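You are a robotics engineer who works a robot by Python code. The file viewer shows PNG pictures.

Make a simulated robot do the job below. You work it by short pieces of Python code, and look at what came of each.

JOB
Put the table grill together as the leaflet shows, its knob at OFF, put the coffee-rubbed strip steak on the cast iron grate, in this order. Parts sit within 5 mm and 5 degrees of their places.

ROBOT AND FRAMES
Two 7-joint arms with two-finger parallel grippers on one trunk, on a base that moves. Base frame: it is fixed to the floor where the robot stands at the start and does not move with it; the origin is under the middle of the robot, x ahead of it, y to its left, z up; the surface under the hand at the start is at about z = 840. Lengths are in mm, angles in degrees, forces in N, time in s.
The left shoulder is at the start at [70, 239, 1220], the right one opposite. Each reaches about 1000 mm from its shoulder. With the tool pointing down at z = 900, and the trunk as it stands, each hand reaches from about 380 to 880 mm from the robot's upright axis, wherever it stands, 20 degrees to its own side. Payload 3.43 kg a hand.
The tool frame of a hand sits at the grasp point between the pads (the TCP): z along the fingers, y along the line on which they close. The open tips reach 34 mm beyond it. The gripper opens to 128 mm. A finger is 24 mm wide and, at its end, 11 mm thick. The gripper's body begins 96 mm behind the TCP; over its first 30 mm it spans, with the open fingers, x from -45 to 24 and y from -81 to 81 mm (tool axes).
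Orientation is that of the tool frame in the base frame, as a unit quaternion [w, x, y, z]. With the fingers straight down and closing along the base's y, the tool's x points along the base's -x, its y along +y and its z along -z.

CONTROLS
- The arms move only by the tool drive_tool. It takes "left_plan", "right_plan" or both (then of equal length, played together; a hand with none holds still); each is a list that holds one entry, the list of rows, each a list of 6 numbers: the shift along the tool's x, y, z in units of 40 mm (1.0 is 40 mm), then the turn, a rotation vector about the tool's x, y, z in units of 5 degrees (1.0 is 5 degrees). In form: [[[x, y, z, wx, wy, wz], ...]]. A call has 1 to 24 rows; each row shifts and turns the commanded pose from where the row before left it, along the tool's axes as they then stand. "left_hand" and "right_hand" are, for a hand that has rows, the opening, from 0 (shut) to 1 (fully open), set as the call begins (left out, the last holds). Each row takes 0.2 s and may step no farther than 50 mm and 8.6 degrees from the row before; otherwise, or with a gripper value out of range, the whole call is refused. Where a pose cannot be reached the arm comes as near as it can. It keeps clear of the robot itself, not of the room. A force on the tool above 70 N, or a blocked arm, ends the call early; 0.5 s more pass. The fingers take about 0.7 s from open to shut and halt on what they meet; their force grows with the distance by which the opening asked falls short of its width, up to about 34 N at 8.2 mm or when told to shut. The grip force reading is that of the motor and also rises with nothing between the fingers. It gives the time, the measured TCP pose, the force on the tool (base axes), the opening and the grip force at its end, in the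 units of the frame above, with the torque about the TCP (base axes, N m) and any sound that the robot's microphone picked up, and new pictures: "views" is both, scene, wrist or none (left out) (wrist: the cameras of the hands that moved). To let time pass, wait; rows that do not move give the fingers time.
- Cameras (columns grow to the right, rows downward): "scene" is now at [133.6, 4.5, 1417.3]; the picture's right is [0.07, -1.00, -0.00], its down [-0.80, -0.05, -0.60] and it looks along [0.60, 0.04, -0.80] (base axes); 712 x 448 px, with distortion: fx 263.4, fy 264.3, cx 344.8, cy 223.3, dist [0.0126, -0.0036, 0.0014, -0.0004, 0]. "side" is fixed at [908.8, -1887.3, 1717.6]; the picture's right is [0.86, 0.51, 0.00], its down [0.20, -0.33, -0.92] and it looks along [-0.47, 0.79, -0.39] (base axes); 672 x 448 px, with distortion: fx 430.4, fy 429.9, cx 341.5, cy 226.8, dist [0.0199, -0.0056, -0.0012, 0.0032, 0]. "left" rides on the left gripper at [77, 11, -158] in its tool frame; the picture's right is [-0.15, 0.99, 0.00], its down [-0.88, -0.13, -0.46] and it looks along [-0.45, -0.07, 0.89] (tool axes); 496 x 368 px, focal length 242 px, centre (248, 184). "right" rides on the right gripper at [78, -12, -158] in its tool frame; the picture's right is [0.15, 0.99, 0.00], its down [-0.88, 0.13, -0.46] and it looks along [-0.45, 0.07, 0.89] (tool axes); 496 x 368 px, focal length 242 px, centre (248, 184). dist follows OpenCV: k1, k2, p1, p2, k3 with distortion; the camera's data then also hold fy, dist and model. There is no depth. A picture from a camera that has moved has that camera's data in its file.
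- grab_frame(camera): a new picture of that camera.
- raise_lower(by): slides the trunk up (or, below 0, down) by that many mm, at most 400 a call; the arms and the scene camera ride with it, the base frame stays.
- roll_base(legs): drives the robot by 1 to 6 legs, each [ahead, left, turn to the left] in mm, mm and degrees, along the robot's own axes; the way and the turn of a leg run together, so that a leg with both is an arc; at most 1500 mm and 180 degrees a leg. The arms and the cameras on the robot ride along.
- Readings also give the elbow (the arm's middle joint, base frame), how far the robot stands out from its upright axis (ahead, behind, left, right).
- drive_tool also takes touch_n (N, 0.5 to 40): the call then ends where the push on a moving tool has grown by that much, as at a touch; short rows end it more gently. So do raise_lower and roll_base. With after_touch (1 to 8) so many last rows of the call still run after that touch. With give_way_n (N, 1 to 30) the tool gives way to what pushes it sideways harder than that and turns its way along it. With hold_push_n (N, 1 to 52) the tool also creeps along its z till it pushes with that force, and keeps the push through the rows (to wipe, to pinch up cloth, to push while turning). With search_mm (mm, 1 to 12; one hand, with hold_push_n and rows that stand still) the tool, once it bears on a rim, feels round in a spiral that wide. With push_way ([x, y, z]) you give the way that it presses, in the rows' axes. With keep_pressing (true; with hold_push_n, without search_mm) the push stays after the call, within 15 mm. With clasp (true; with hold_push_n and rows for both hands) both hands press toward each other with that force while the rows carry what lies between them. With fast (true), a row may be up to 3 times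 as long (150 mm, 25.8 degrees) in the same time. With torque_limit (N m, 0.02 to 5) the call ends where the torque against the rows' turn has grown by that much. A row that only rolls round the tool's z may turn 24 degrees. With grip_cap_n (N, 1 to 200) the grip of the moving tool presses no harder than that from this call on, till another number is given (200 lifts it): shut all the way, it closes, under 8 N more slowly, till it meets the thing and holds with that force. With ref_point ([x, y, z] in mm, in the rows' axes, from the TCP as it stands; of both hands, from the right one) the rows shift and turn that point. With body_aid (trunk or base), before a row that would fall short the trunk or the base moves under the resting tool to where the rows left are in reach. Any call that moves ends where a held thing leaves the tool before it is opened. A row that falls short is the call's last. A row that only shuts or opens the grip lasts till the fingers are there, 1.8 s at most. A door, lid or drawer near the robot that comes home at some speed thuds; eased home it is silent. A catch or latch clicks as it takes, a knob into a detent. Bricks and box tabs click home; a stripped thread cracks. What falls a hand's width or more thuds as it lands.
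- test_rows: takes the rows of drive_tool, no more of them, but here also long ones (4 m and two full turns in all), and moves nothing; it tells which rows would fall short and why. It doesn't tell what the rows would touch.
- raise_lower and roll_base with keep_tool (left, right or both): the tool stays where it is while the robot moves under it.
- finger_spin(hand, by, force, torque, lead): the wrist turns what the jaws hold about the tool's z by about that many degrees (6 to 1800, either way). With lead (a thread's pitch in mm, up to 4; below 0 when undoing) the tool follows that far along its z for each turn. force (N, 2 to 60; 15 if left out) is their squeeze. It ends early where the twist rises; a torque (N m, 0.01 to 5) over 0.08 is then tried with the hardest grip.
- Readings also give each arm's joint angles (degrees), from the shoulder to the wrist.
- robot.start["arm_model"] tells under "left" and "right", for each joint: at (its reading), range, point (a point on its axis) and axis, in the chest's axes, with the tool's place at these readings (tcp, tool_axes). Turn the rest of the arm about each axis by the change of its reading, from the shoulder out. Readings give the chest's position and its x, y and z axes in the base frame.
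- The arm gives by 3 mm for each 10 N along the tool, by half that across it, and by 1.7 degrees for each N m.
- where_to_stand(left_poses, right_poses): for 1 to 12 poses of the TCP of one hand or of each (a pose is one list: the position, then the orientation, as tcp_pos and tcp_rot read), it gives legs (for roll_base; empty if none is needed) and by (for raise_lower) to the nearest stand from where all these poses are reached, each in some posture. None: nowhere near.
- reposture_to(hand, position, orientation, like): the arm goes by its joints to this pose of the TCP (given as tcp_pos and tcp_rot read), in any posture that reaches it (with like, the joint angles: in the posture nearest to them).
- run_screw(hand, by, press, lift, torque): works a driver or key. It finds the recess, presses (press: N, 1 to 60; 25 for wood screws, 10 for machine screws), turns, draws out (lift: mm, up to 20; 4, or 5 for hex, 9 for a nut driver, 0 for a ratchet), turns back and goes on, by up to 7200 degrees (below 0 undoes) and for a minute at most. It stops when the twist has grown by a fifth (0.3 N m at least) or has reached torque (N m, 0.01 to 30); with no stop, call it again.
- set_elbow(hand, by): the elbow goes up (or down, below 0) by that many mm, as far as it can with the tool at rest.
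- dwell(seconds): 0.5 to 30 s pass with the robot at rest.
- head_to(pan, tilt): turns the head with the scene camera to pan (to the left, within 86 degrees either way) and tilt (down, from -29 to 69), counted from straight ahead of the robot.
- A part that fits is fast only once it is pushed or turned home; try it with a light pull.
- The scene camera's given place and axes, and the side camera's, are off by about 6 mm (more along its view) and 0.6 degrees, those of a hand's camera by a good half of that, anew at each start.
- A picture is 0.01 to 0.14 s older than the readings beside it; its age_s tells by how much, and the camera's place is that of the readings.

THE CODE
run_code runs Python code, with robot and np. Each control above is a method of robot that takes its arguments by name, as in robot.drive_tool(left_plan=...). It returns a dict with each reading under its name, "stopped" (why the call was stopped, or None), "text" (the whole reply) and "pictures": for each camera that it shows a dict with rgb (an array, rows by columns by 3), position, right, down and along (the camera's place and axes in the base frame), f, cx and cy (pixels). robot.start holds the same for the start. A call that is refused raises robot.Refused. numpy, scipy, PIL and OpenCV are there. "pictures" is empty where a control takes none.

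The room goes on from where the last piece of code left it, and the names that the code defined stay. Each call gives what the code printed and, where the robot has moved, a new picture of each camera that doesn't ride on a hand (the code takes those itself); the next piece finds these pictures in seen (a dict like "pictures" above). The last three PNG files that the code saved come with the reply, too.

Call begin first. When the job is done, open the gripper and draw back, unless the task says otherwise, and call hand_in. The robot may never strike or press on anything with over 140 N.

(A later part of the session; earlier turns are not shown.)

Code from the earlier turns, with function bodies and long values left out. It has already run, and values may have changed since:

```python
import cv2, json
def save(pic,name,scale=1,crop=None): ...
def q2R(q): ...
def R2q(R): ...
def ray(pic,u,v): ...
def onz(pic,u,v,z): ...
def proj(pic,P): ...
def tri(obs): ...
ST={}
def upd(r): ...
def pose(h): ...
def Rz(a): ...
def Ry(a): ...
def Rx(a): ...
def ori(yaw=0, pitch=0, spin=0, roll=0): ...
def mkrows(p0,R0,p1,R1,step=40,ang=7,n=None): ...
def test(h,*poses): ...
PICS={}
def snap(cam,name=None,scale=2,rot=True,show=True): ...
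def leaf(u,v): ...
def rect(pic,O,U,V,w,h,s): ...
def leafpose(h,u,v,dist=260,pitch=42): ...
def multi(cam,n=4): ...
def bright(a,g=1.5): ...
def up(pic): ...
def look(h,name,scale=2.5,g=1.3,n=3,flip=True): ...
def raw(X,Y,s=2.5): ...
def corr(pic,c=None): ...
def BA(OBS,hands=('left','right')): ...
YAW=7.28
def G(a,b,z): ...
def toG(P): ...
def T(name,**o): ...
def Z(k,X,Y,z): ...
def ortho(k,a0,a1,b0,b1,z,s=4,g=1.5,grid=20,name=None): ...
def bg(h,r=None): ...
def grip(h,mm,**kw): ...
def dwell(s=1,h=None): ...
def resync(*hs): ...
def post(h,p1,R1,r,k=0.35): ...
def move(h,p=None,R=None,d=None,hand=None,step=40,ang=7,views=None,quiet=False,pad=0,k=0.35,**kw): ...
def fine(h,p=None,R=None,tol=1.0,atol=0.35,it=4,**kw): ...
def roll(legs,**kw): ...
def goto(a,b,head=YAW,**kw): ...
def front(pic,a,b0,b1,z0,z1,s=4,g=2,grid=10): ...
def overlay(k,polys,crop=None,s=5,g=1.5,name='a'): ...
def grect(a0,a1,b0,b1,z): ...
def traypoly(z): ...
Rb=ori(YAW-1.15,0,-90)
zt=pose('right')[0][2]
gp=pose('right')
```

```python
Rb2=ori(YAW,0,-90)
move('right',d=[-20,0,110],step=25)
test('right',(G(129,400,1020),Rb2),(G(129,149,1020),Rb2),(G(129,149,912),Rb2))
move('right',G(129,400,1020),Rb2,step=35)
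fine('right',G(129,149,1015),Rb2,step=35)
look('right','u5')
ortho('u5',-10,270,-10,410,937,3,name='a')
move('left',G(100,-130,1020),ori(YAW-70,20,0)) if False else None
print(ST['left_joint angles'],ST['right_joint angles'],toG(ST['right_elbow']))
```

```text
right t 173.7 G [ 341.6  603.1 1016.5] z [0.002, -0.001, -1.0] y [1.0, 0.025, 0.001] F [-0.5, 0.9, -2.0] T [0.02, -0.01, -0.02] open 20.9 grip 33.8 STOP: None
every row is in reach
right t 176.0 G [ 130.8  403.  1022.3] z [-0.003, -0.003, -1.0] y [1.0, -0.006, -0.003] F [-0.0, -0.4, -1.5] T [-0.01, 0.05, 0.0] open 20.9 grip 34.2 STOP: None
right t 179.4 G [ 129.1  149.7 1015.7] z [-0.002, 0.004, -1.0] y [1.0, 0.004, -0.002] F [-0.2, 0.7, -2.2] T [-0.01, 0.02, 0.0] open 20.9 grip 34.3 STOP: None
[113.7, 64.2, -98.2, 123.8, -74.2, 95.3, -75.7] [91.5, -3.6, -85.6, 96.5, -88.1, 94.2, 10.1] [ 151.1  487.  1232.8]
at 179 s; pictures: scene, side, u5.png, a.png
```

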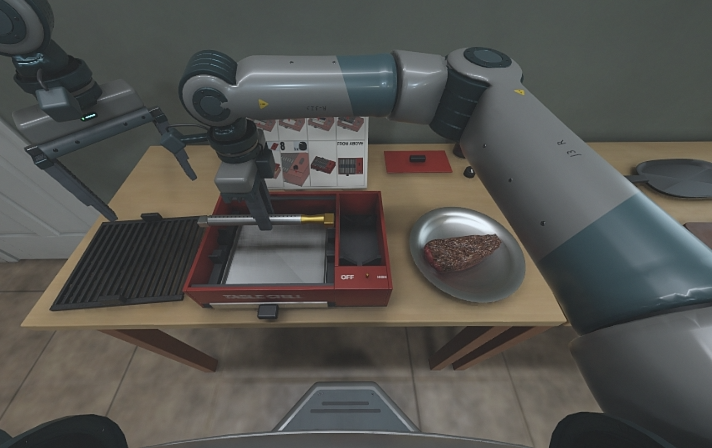

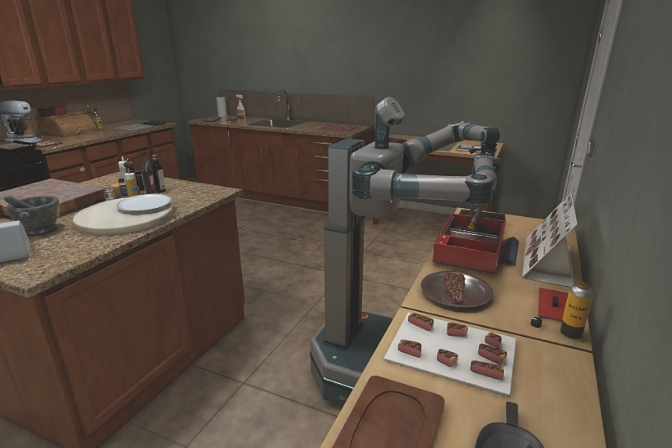

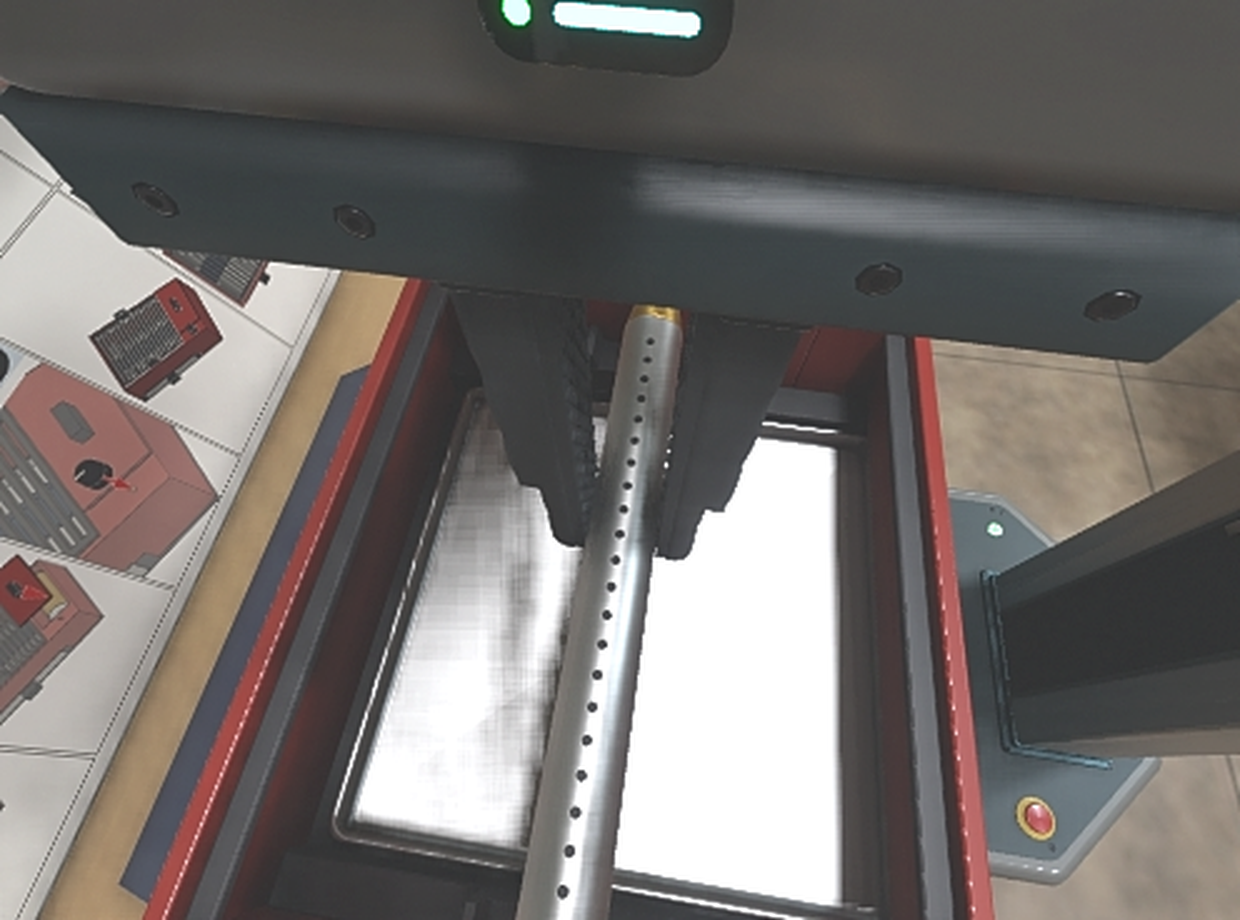

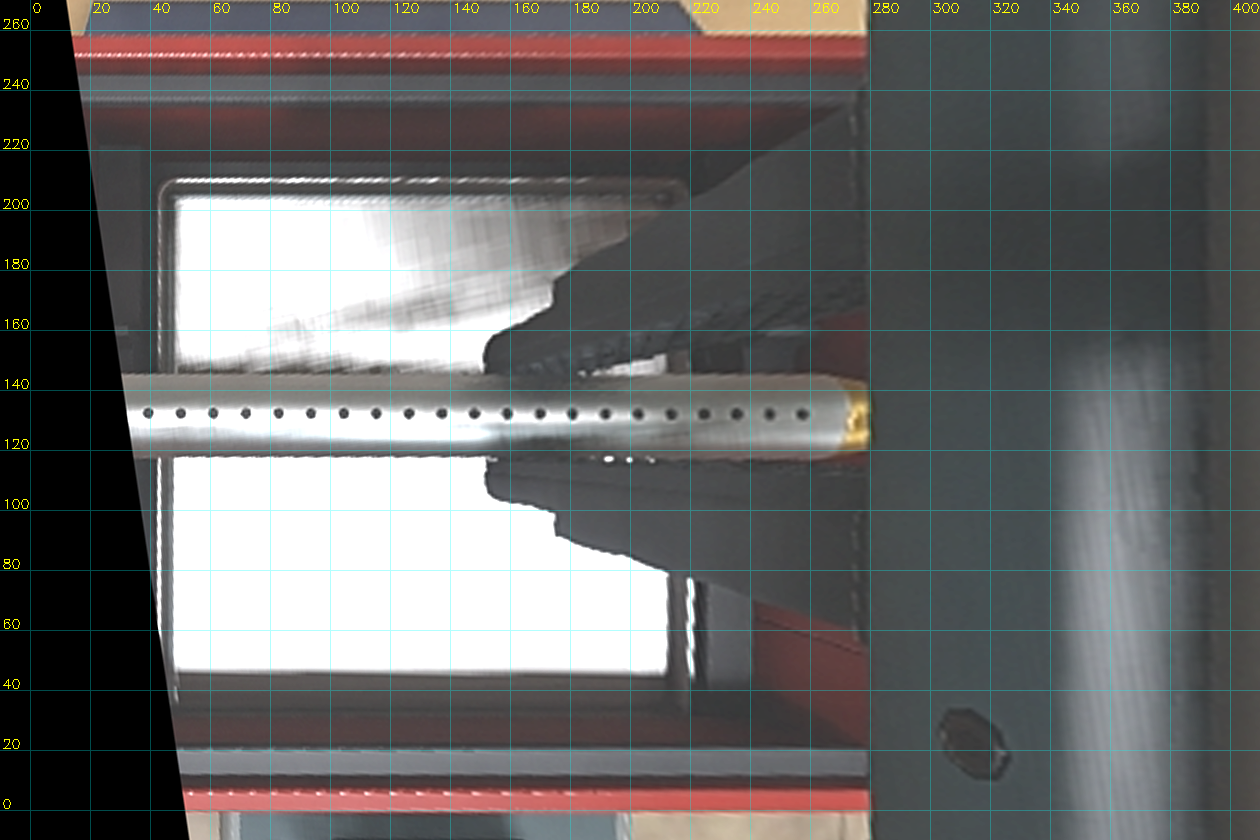

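```python
fine('right',G(129,149,982),Rb2,step=12)
r=move('right',G(129,149,940),Rb2,step=4,touch_n=3)
if not r['stopped']:
    fine('right',G(129,149,937),Rb2,step=4,it=3)
    r=move('right',G(129,149,900),Rb2,step=2,touch_n=3)
dwell(.5,'right')
sc=multi('scene');save(bright(sc['rgb']),'a.png',6,(170,170,410,330))
```

```text
right t 181.2 G [129.  149.4 982. ] z [0.004, -0.001, -1.0] y [1.0, -0.002, 0.004] F [-0.0, -0.5, -1.9] T [-0.02, -0.03, -0.01] open 20.9 grip 33.8 STOP: None
right t 183.9 G [128.9 148.4 939.6] z [0.001, -0.001, -1.0] y [1.0, -0.005, 0.002] F [-0.4, -0.3, -2.3] T [-0.02, -0.02, 0.02] open 20.9 grip 33.8 STOP: None
right t 185.4 G [129.7 148.8 937.5] z [0.0, 0.0, -1.0] y [1.0, 0.004, 0.0] F [-0.4, -0.7, -1.1] T [0.0, -0.02, 0.01] open 20.9 grip 33.7 STOP: None
right t 188.0 G [128.1 150.2 920.2] z [0.002, -0.001, -1.0] y [1.0, 0.001, 0.002] F [-0.1, -1.2, -2.1] T [-0.04, 0.04, 0.0] open 20.9 grip 33.9 STOP: stopped in row 11 (right hand): the force on the tool changed by as much as was asked; the commanded pose now lies on the row's line, as far along as the tool got
    ["stopped in row 11 (right hand): the force on the tool changed by as much as was asked; the commanded pose now lies on the row's line, as far along as the tool got"]
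right t 188.5 G [128.2 150.2 920.5] z [0.0, 0.0, -1.0] y [1.0, 0.003, 0.0] F [0.1, -2.7, -1.1] T [0.01, -0.02, -0.06] open 20.9 grip 34.1 STOP: None
at 189 s; pictures: scene, side, a.png
```

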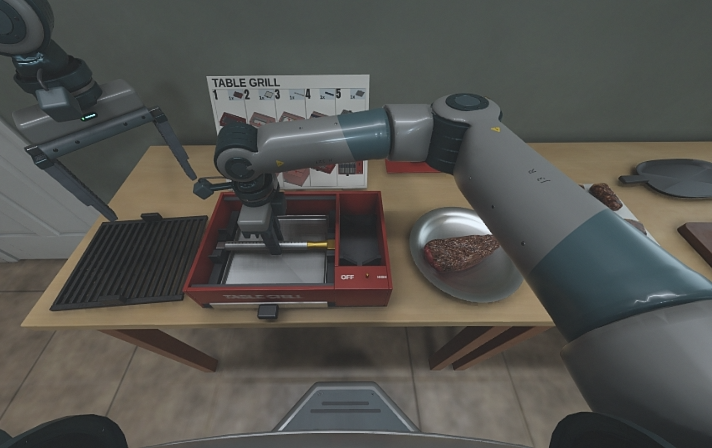

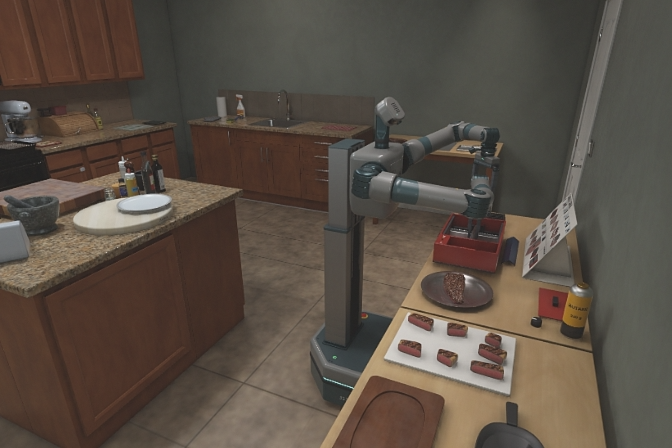

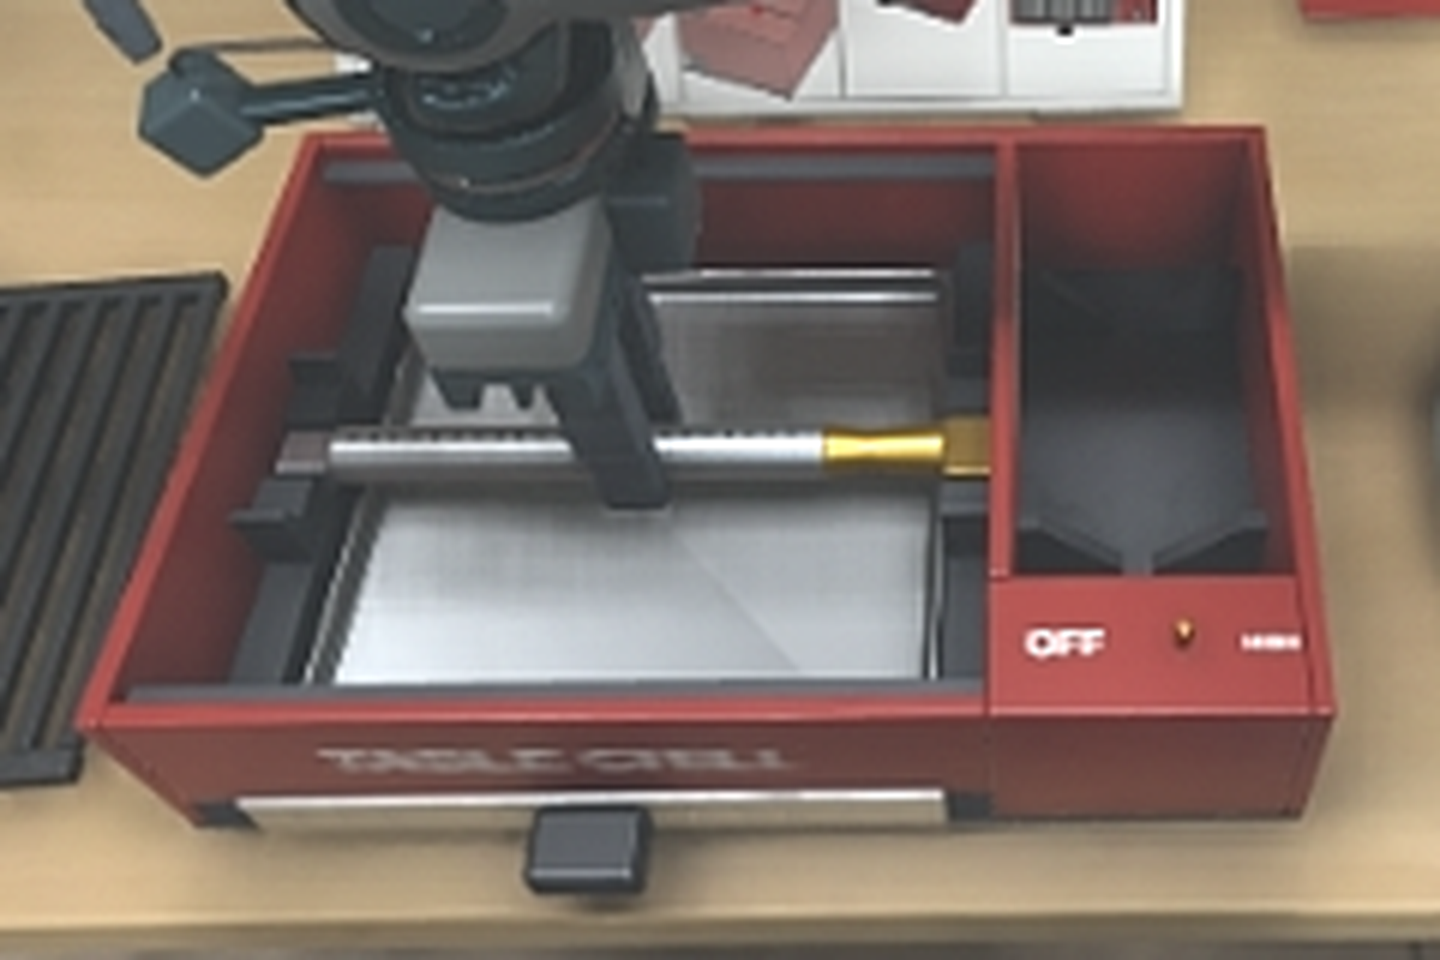

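```python
fine('right',G(129,147.2,921),Rb2,it=3)
r=move('right',G(129,147.2,900),Rb2,step=1.5,touch_n=3)
dwell(.8,'right')
```

```text
right t 190.2 G [129.4 147.1 921.2] z [-0.003, -0.0, -1.0] y [1.0, -0.003, -0.003] F [-2.8, -0.2, -0.6] T [-0.06, -0.05, -0.21] open 20.9 grip 33.7 STOP: None
right t 191.7 G [128.9 146.5 918.7] z [0.0, -0.003, -1.0] y [1.0, -0.005, 0.0] F [-0.1, -0.0, 0.9] T [0.08, -0.03, 0.04] open 20.9 grip 33.1 STOP: stopped in row 5 (right hand): the force on the tool changed by as much as was asked; the commanded pose now lies on the row's line, as far along as the tool got
    ["stopped in row 5 (right hand): the force on the tool changed by as much as was asked; the commanded pose now lies on the row's line, as far along as the tool got"]
right t 192.5 G [128.9 146.5 918.7] z [0.0, -0.003, -1.0] y [1.0, -0.005, 0.0] F [-0.3, 0.1, 0.9] T [0.18, 0.05, 0.05] open 20.9 grip 33.4 STOP: None
at 192 s; pictures: scene, side
```

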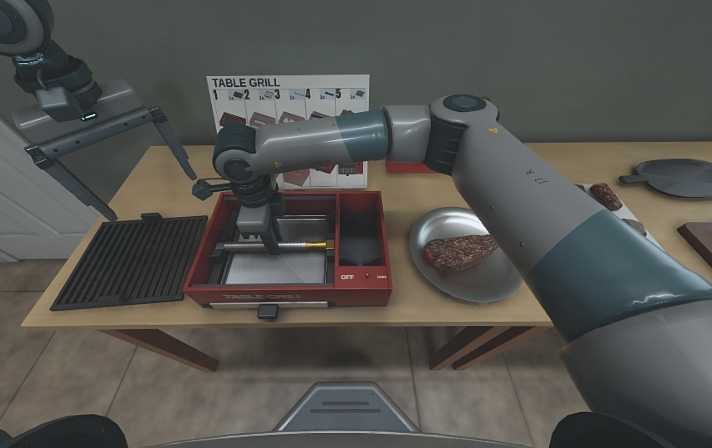

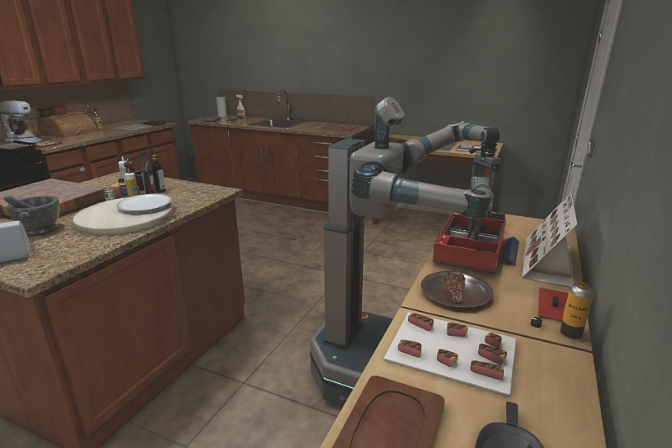

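```python
grip('right',42)
move('right',d=[0,0,90],step=15)
move('right',G(150,150,1030),ori(YAW,0,0),hand=1)
look('right','u6')
move('right',G(60,150,1030),ori(YAW,0,0))
look('right','u7')
save(np.vstack([ortho(k,70,190,-10,310,890,4.5,g=1.6,grid=10) for k in('u6','u7')]),'a.png')
```

```text
right t 193.2 G [128.9 148.2 918.5] z [0.0, 0.0, -1.0] y [1.0, -0.005, 0.0] F [0.8, 0.6, 0.4] T [-0.0, 0.02, 0.01] open 41.9 grip 0.0 STOP: None
right t 195.0 G [ 129.5  146.8 1006.4] z [0.0, 0.0, -1.0] y [1.0, -0.005, 0.0] F [-0.3, 0.4, -0.6] T [0.0, 0.0, 0.03] open 41.9 grip 0.1 STOP: None
right t 198.1 G [ 151.3  151.3 1030. ] z [-0.002, -0.0, -1.0] y [0.003, -1.0, 0.0] F [0.2, 0.0, 0.3] T [0.0, -0.03, -0.01] open 127.5 grip 0.1 STOP: None
right t 199.4 G [  60.2  151.1 1029.5] z [0.002, -0.002, -1.0] y [0.003, -1.0, 0.002] F [0.0, 0.6, 0.0] T [0.01, 0.02, -0.01] open 127.5 grip 0.0 STOP: None
at 199 s; pictures: scene, side, u6.png, u7.png, a.png
```

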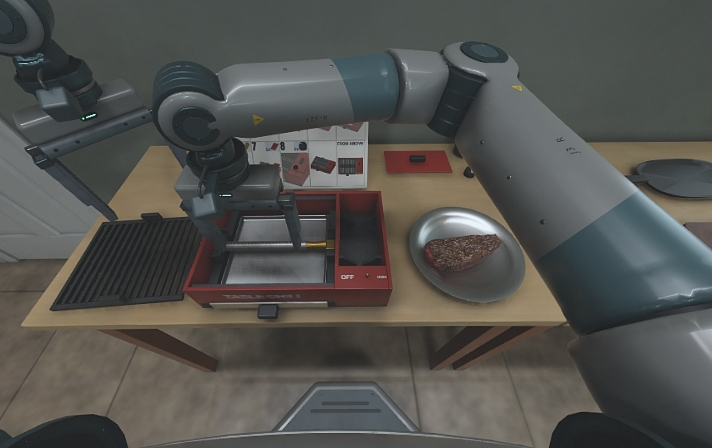

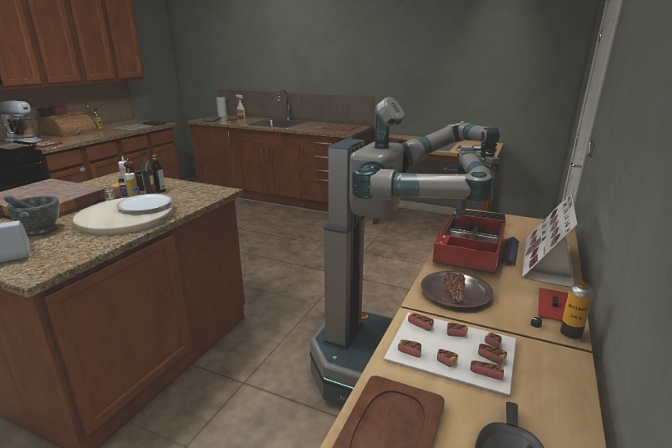

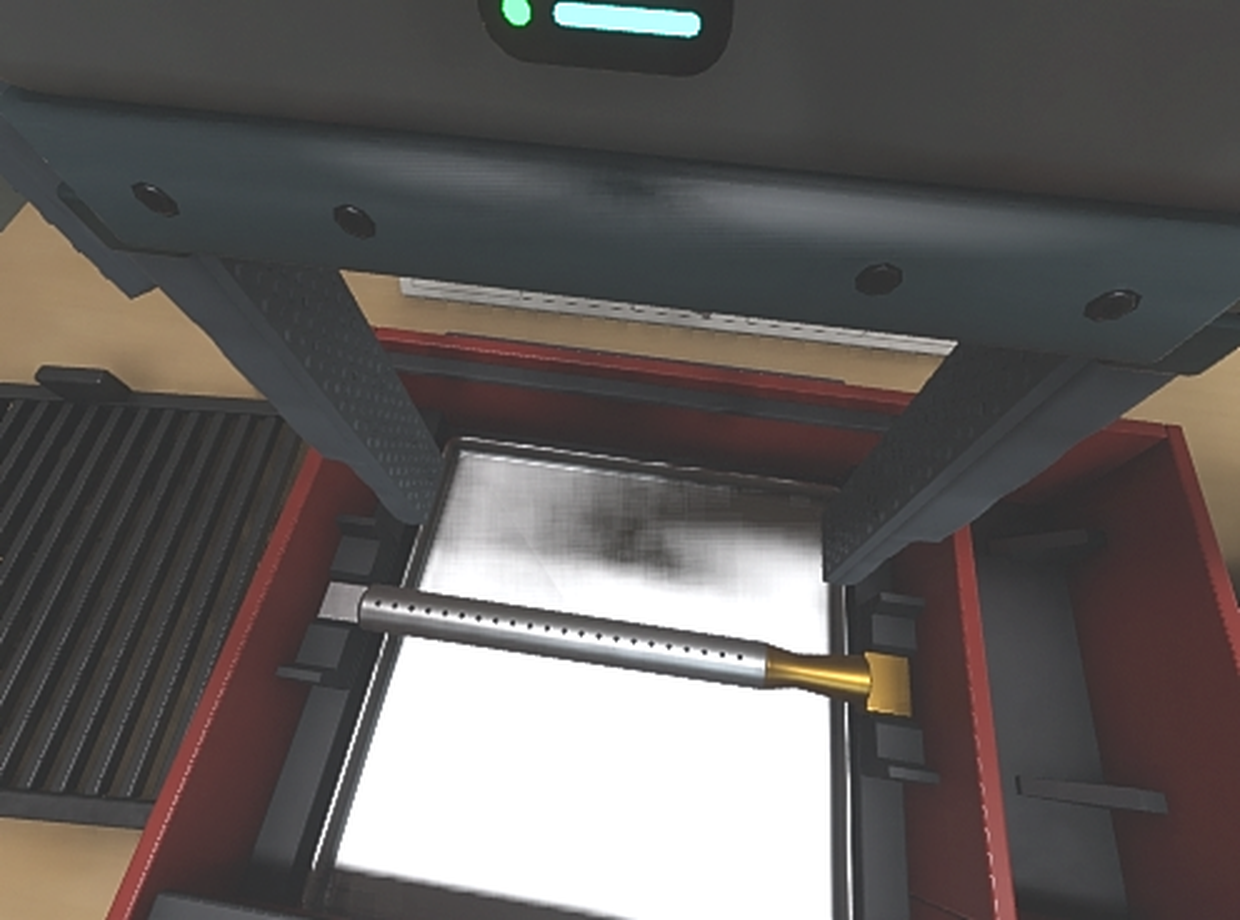

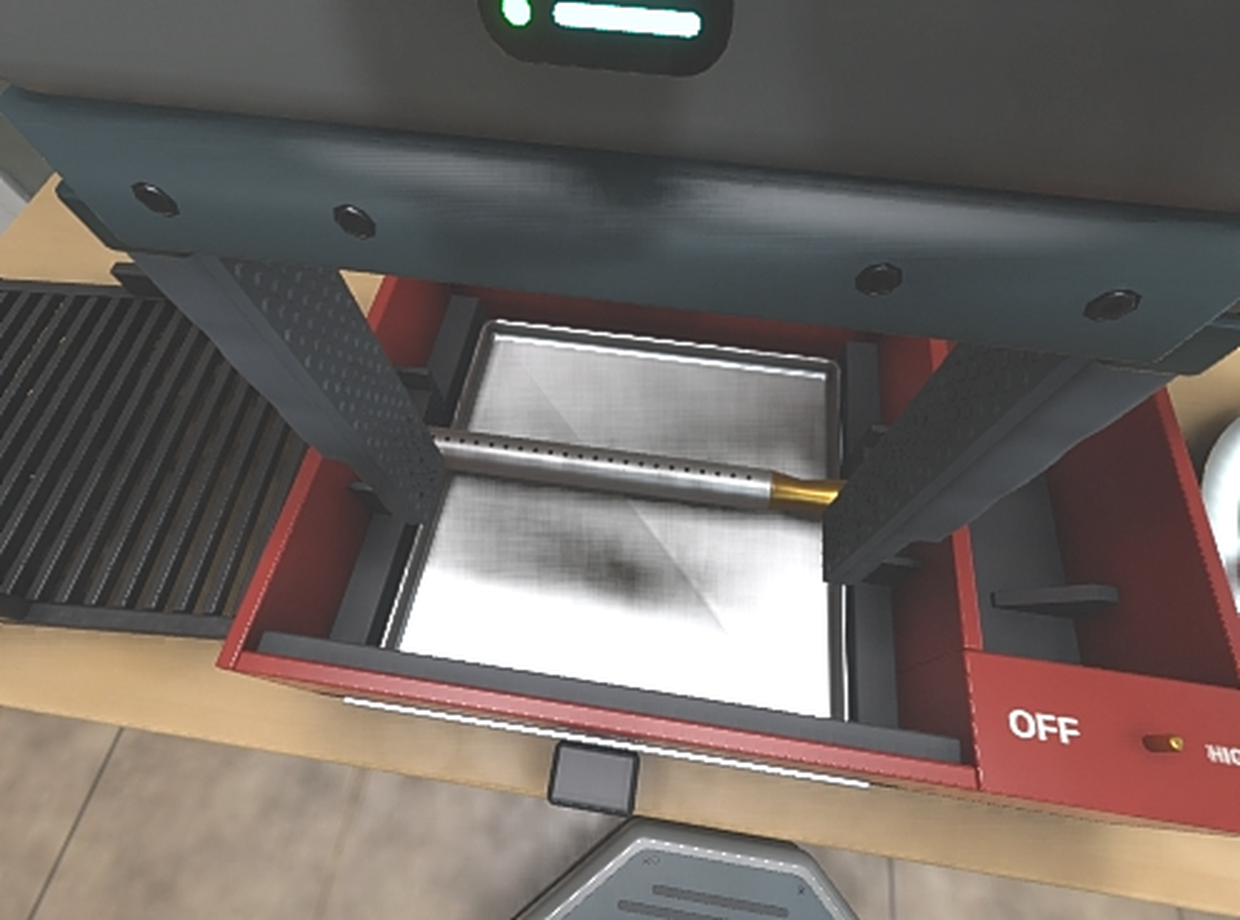

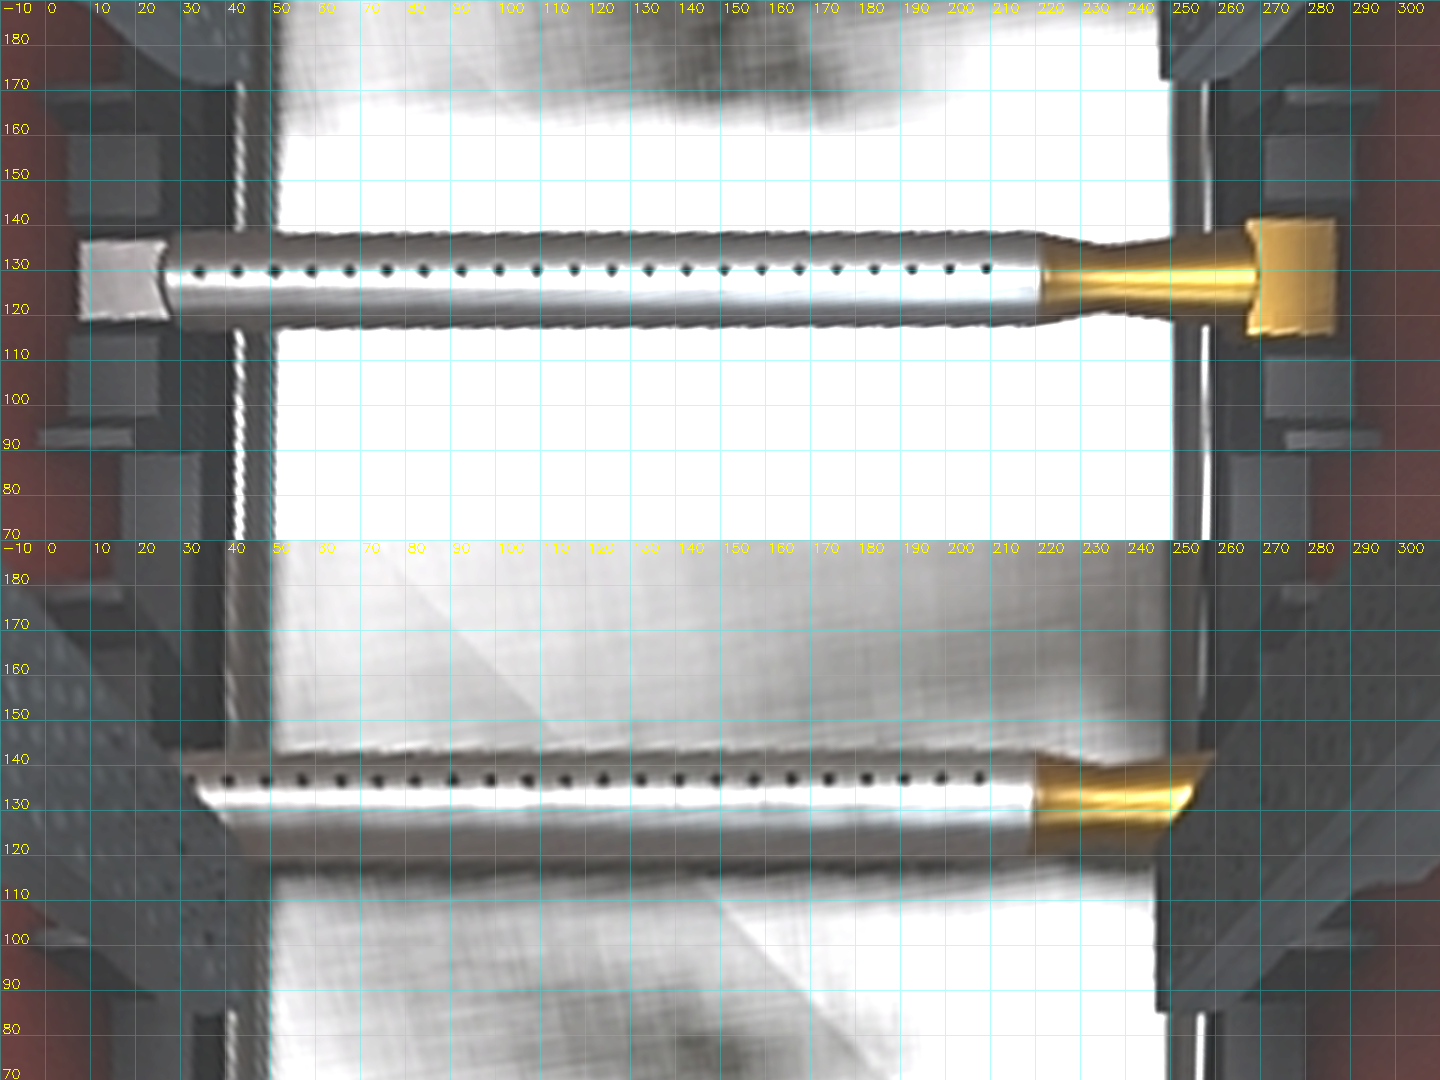

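```python
def zoom(k,X0,Y0,X1,Y1,s=12,g=1.8):
    return cv2.resize(bright(up(PICS[k]),g)[int(Y0/2.5):int(Y1/2.5),int(X0/2.5):int(X1/2.5)],None,fx=s,fy=s,interpolation=cv2.INTER_CUBIC)
save(np.hstack([zoom('t2',925,390,1075,520,9),zoom('g1',945,400,1095,530,9),zoom('r3',0,595,150,725,9)]),'a.png')
move('right',G(250,420,1080),ori(YAW,0,-30))
move('right',G(150,620,1100),ori(YAW,0,-30))
test('left',(G(290,100,1060),ori(YAW,0,90)),(G(300,300,1020),ori(YAW,0,90)),(G(300,320,930),ori(YAW,0,90)))
```

```text
right t 201.7 G [ 249.2  421.4 1080.2] z [0.001, -0.004, -1.0] y [0.496, -0.868, 0.004] F [-0.8, -0.0, 0.5] T [-0.0, 0.01, -0.02] open 127.5 grip 0.1 STOP: None
right t 203.7 G [ 149.7  620.5 1100.6] z [0.001, 0.004, -1.0] y [0.504, -0.864, -0.004] F [-0.7, -0.3, 0.1] T [0.0, 0.0, 0.0] open 127.5 grip 0.0 STOP: None
every row is in reach
at 204 s; pictures: scene, side, a.png
```

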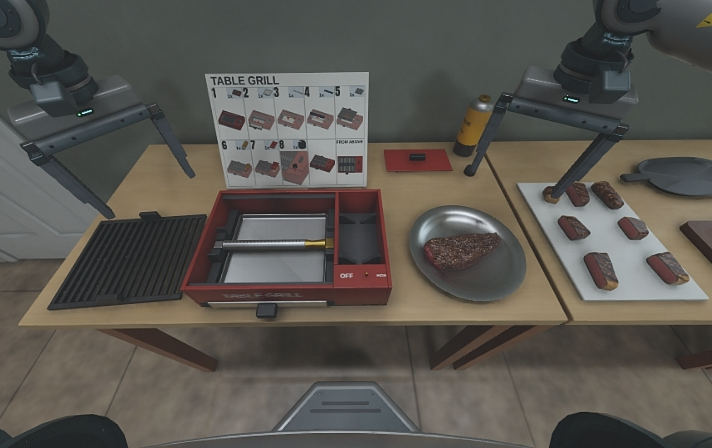

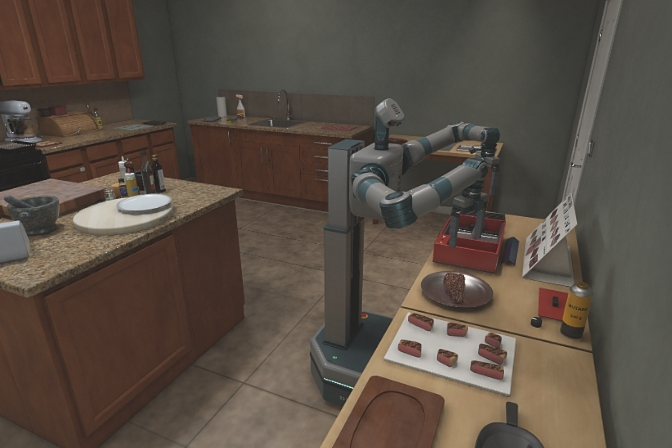

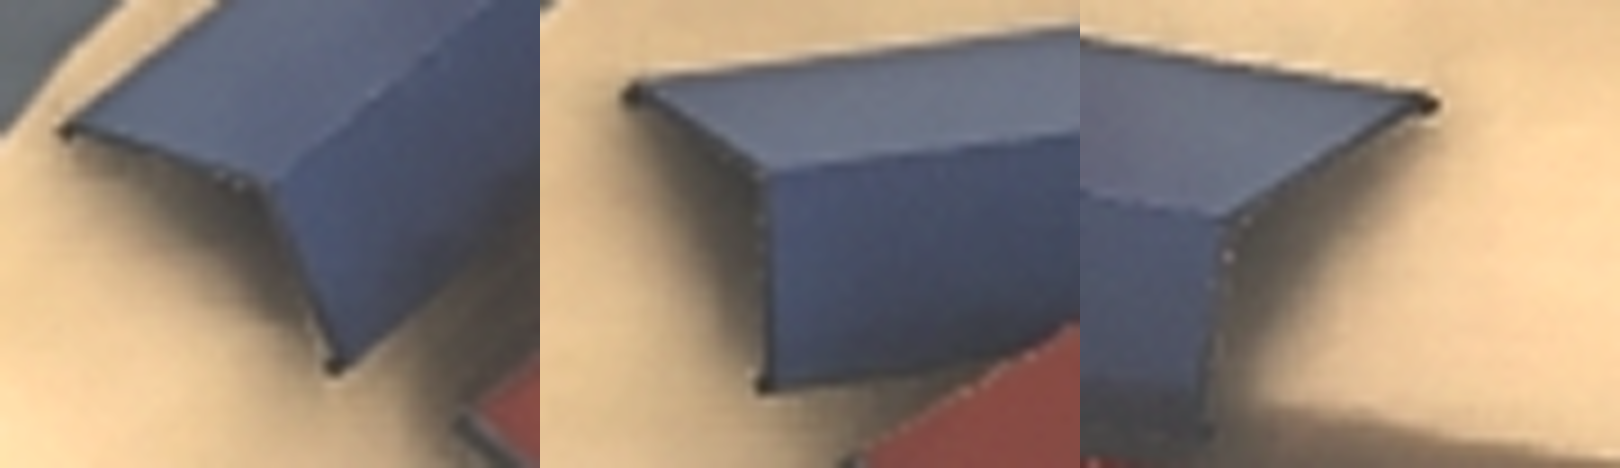

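```python
Rs=ori(YAW,0,90)
move('left',G(290,60,1060),Rs,hand=70/128)
move('left',G(303,310,985),Rs)
look('left','s1',g=1.6)
move('left',G(303,40,985),Rs)
look('left','s2',g=1.6)
save(np.vstack([ortho(k,250,375,-30,310,843,4.5,g=1.8,grid=10) for k in('s1','s2')]),'a.png')
```

```text
left t 205.6 G [ 290.7   62.2 1056.7] z [-0.003, -0.0, -1.0] y [-1.0, -0.003, 0.003] F [-0.1, 0.9, -0.5] T [0.01, -0.02, 0.0] open 70.5 grip 0.1 STOP: None
left t 208.3 G [302.8 309.7 982.6] z [0.0, 0.0, -1.0] y [-1.0, -0.003, 0.0] F [0.0, 0.6, -0.2] T [-0.02, -0.01, -0.01] open 70.5 grip 0.1 STOP: None
left t 210.3 G [303.9  39.3 985.2] z [0.0, 0.0, -1.0] y [-1.0, -0.005, 0.0] F [-0.4, 0.5, -0.3] T [0.02, 0.01, 0.0] open 70.5 grip 0.2 STOP: None
at 210 s; pictures: scene, side, s1.png, s2.png, a.png
```

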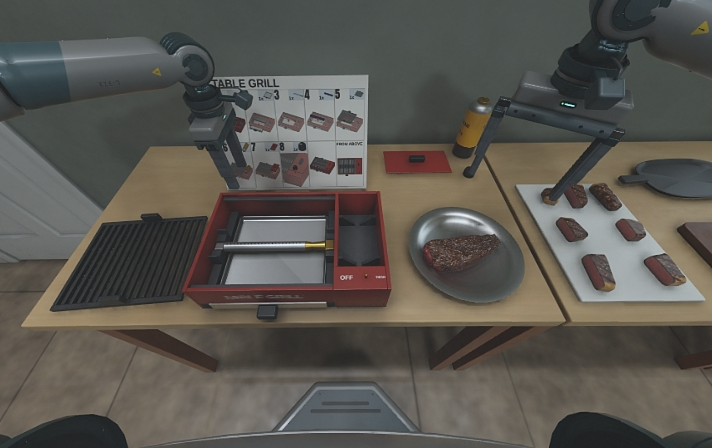

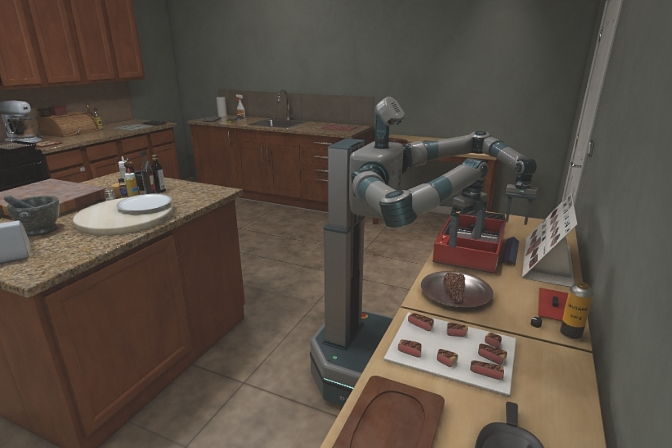

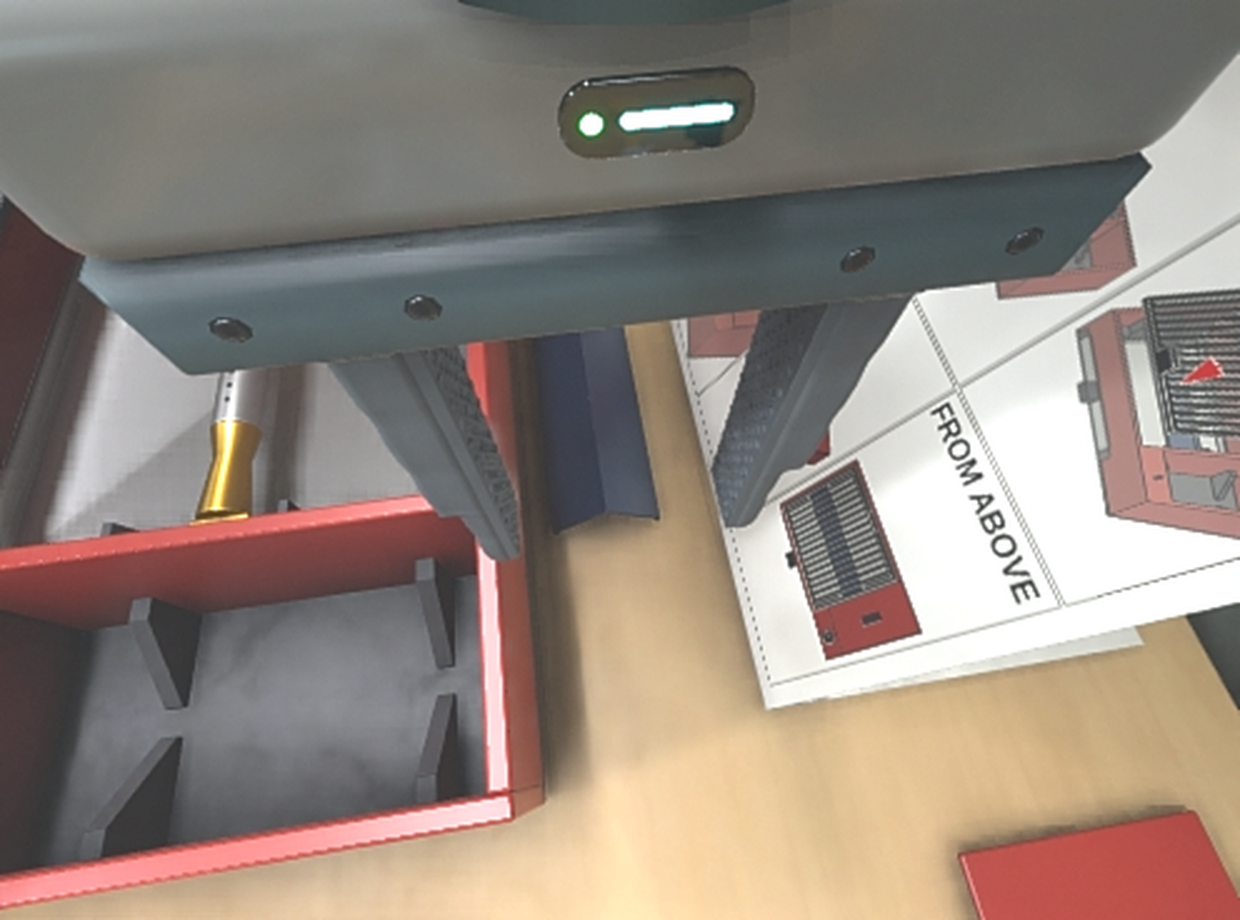

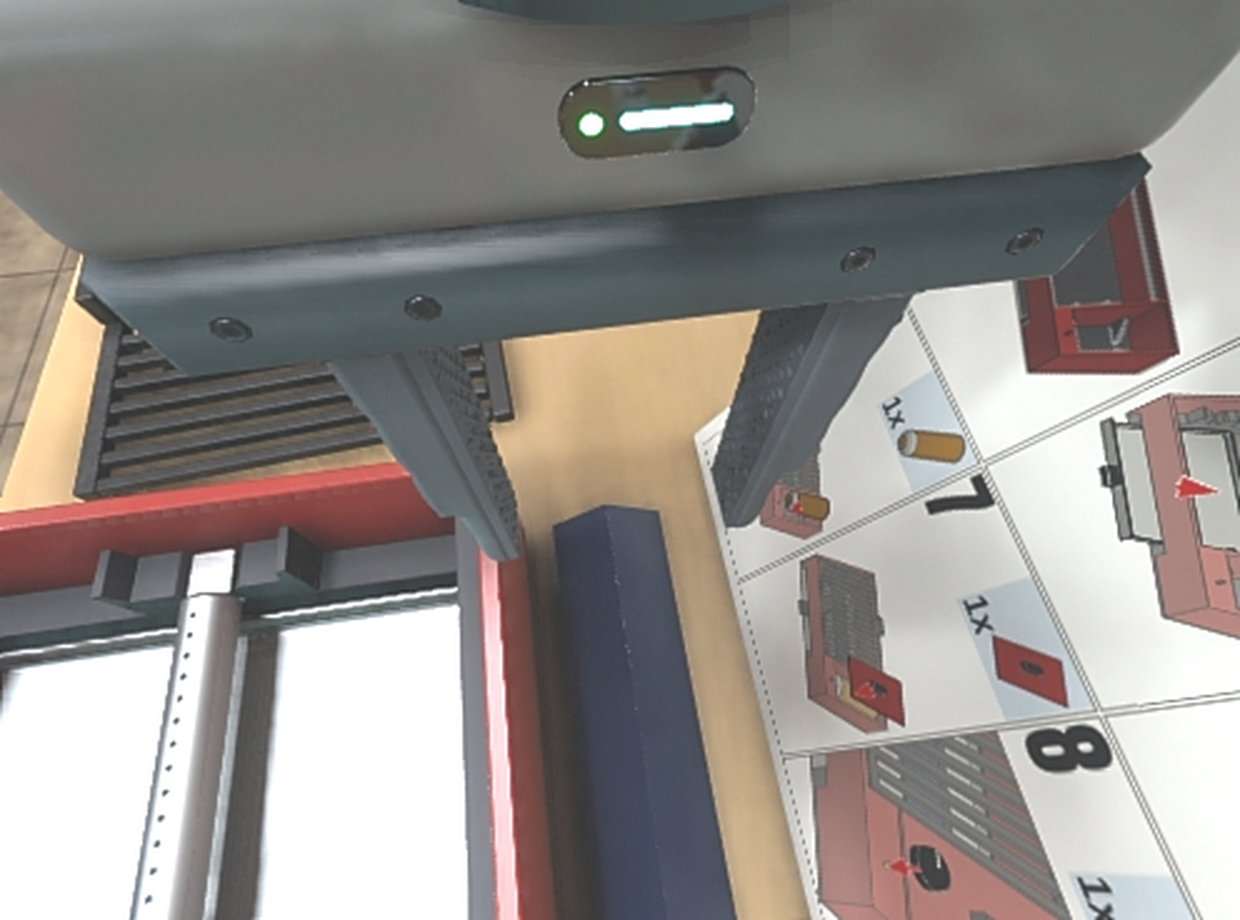

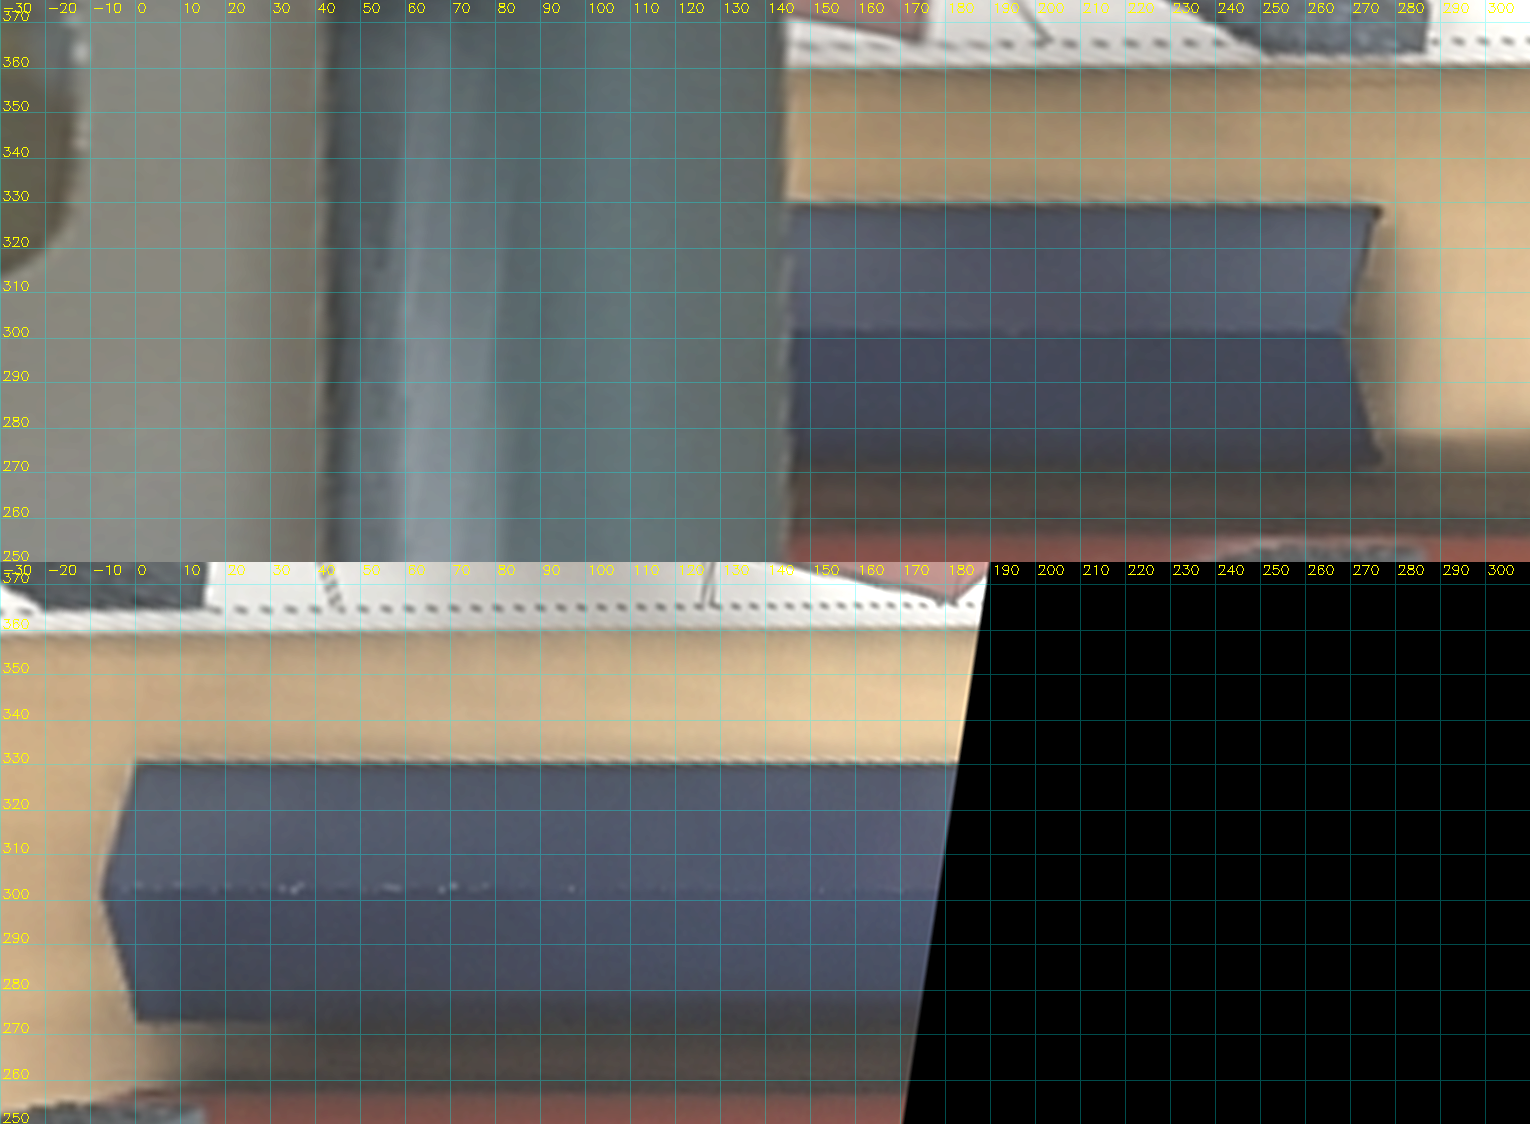

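```python
move('left',G(301.5,138,985),Rs,hand=24/128)
fine('left',G(301.5,138,905),Rs,step=15)
r=move('left',G(301.5,138,880),Rs,step=2,touch_n=3)
look('left','s3',g=1.6)
```

```text
left t 211.5 G [303.  136.5 985.9] z [-0.001, -0.002, -1.0] y [-1.0, 0.0, 0.001] F [-0.0, 1.0, -0.7] T [-0.0, 0.04, -0.03] open 24.0 grip 0.1 STOP: None
left t 214.8 G [300.3 136.8 904.3] z [-0.002, 0.001, -1.0] y [-1.0, 0.0, 0.002] F [-0.6, -0.1, -0.6] T [-0.02, 0.03, 0.0] open 24.0 grip 0.1 STOP: None
left t 217.0 G [301.6 135.9 891.4] z [0.0, 0.0, -1.0] y [-1.0, -0.001, 0.0] F [0.4, 0.8, 0.0] T [-0.03, 0.05, 0.03] open 24.1 grip 0.0 STOP: stopped in row 9 (left hand): the force on the tool changed by as much as was asked; the commanded pose now lies on the row's line, as far along as the tool got
    ["stopped in row 9 (left hand): the force on the tool changed by as much as was asked; the commanded pose now lies on the row's line, as far along as the tool got"]
at 217 s; pictures: scene, side, s3.png
```

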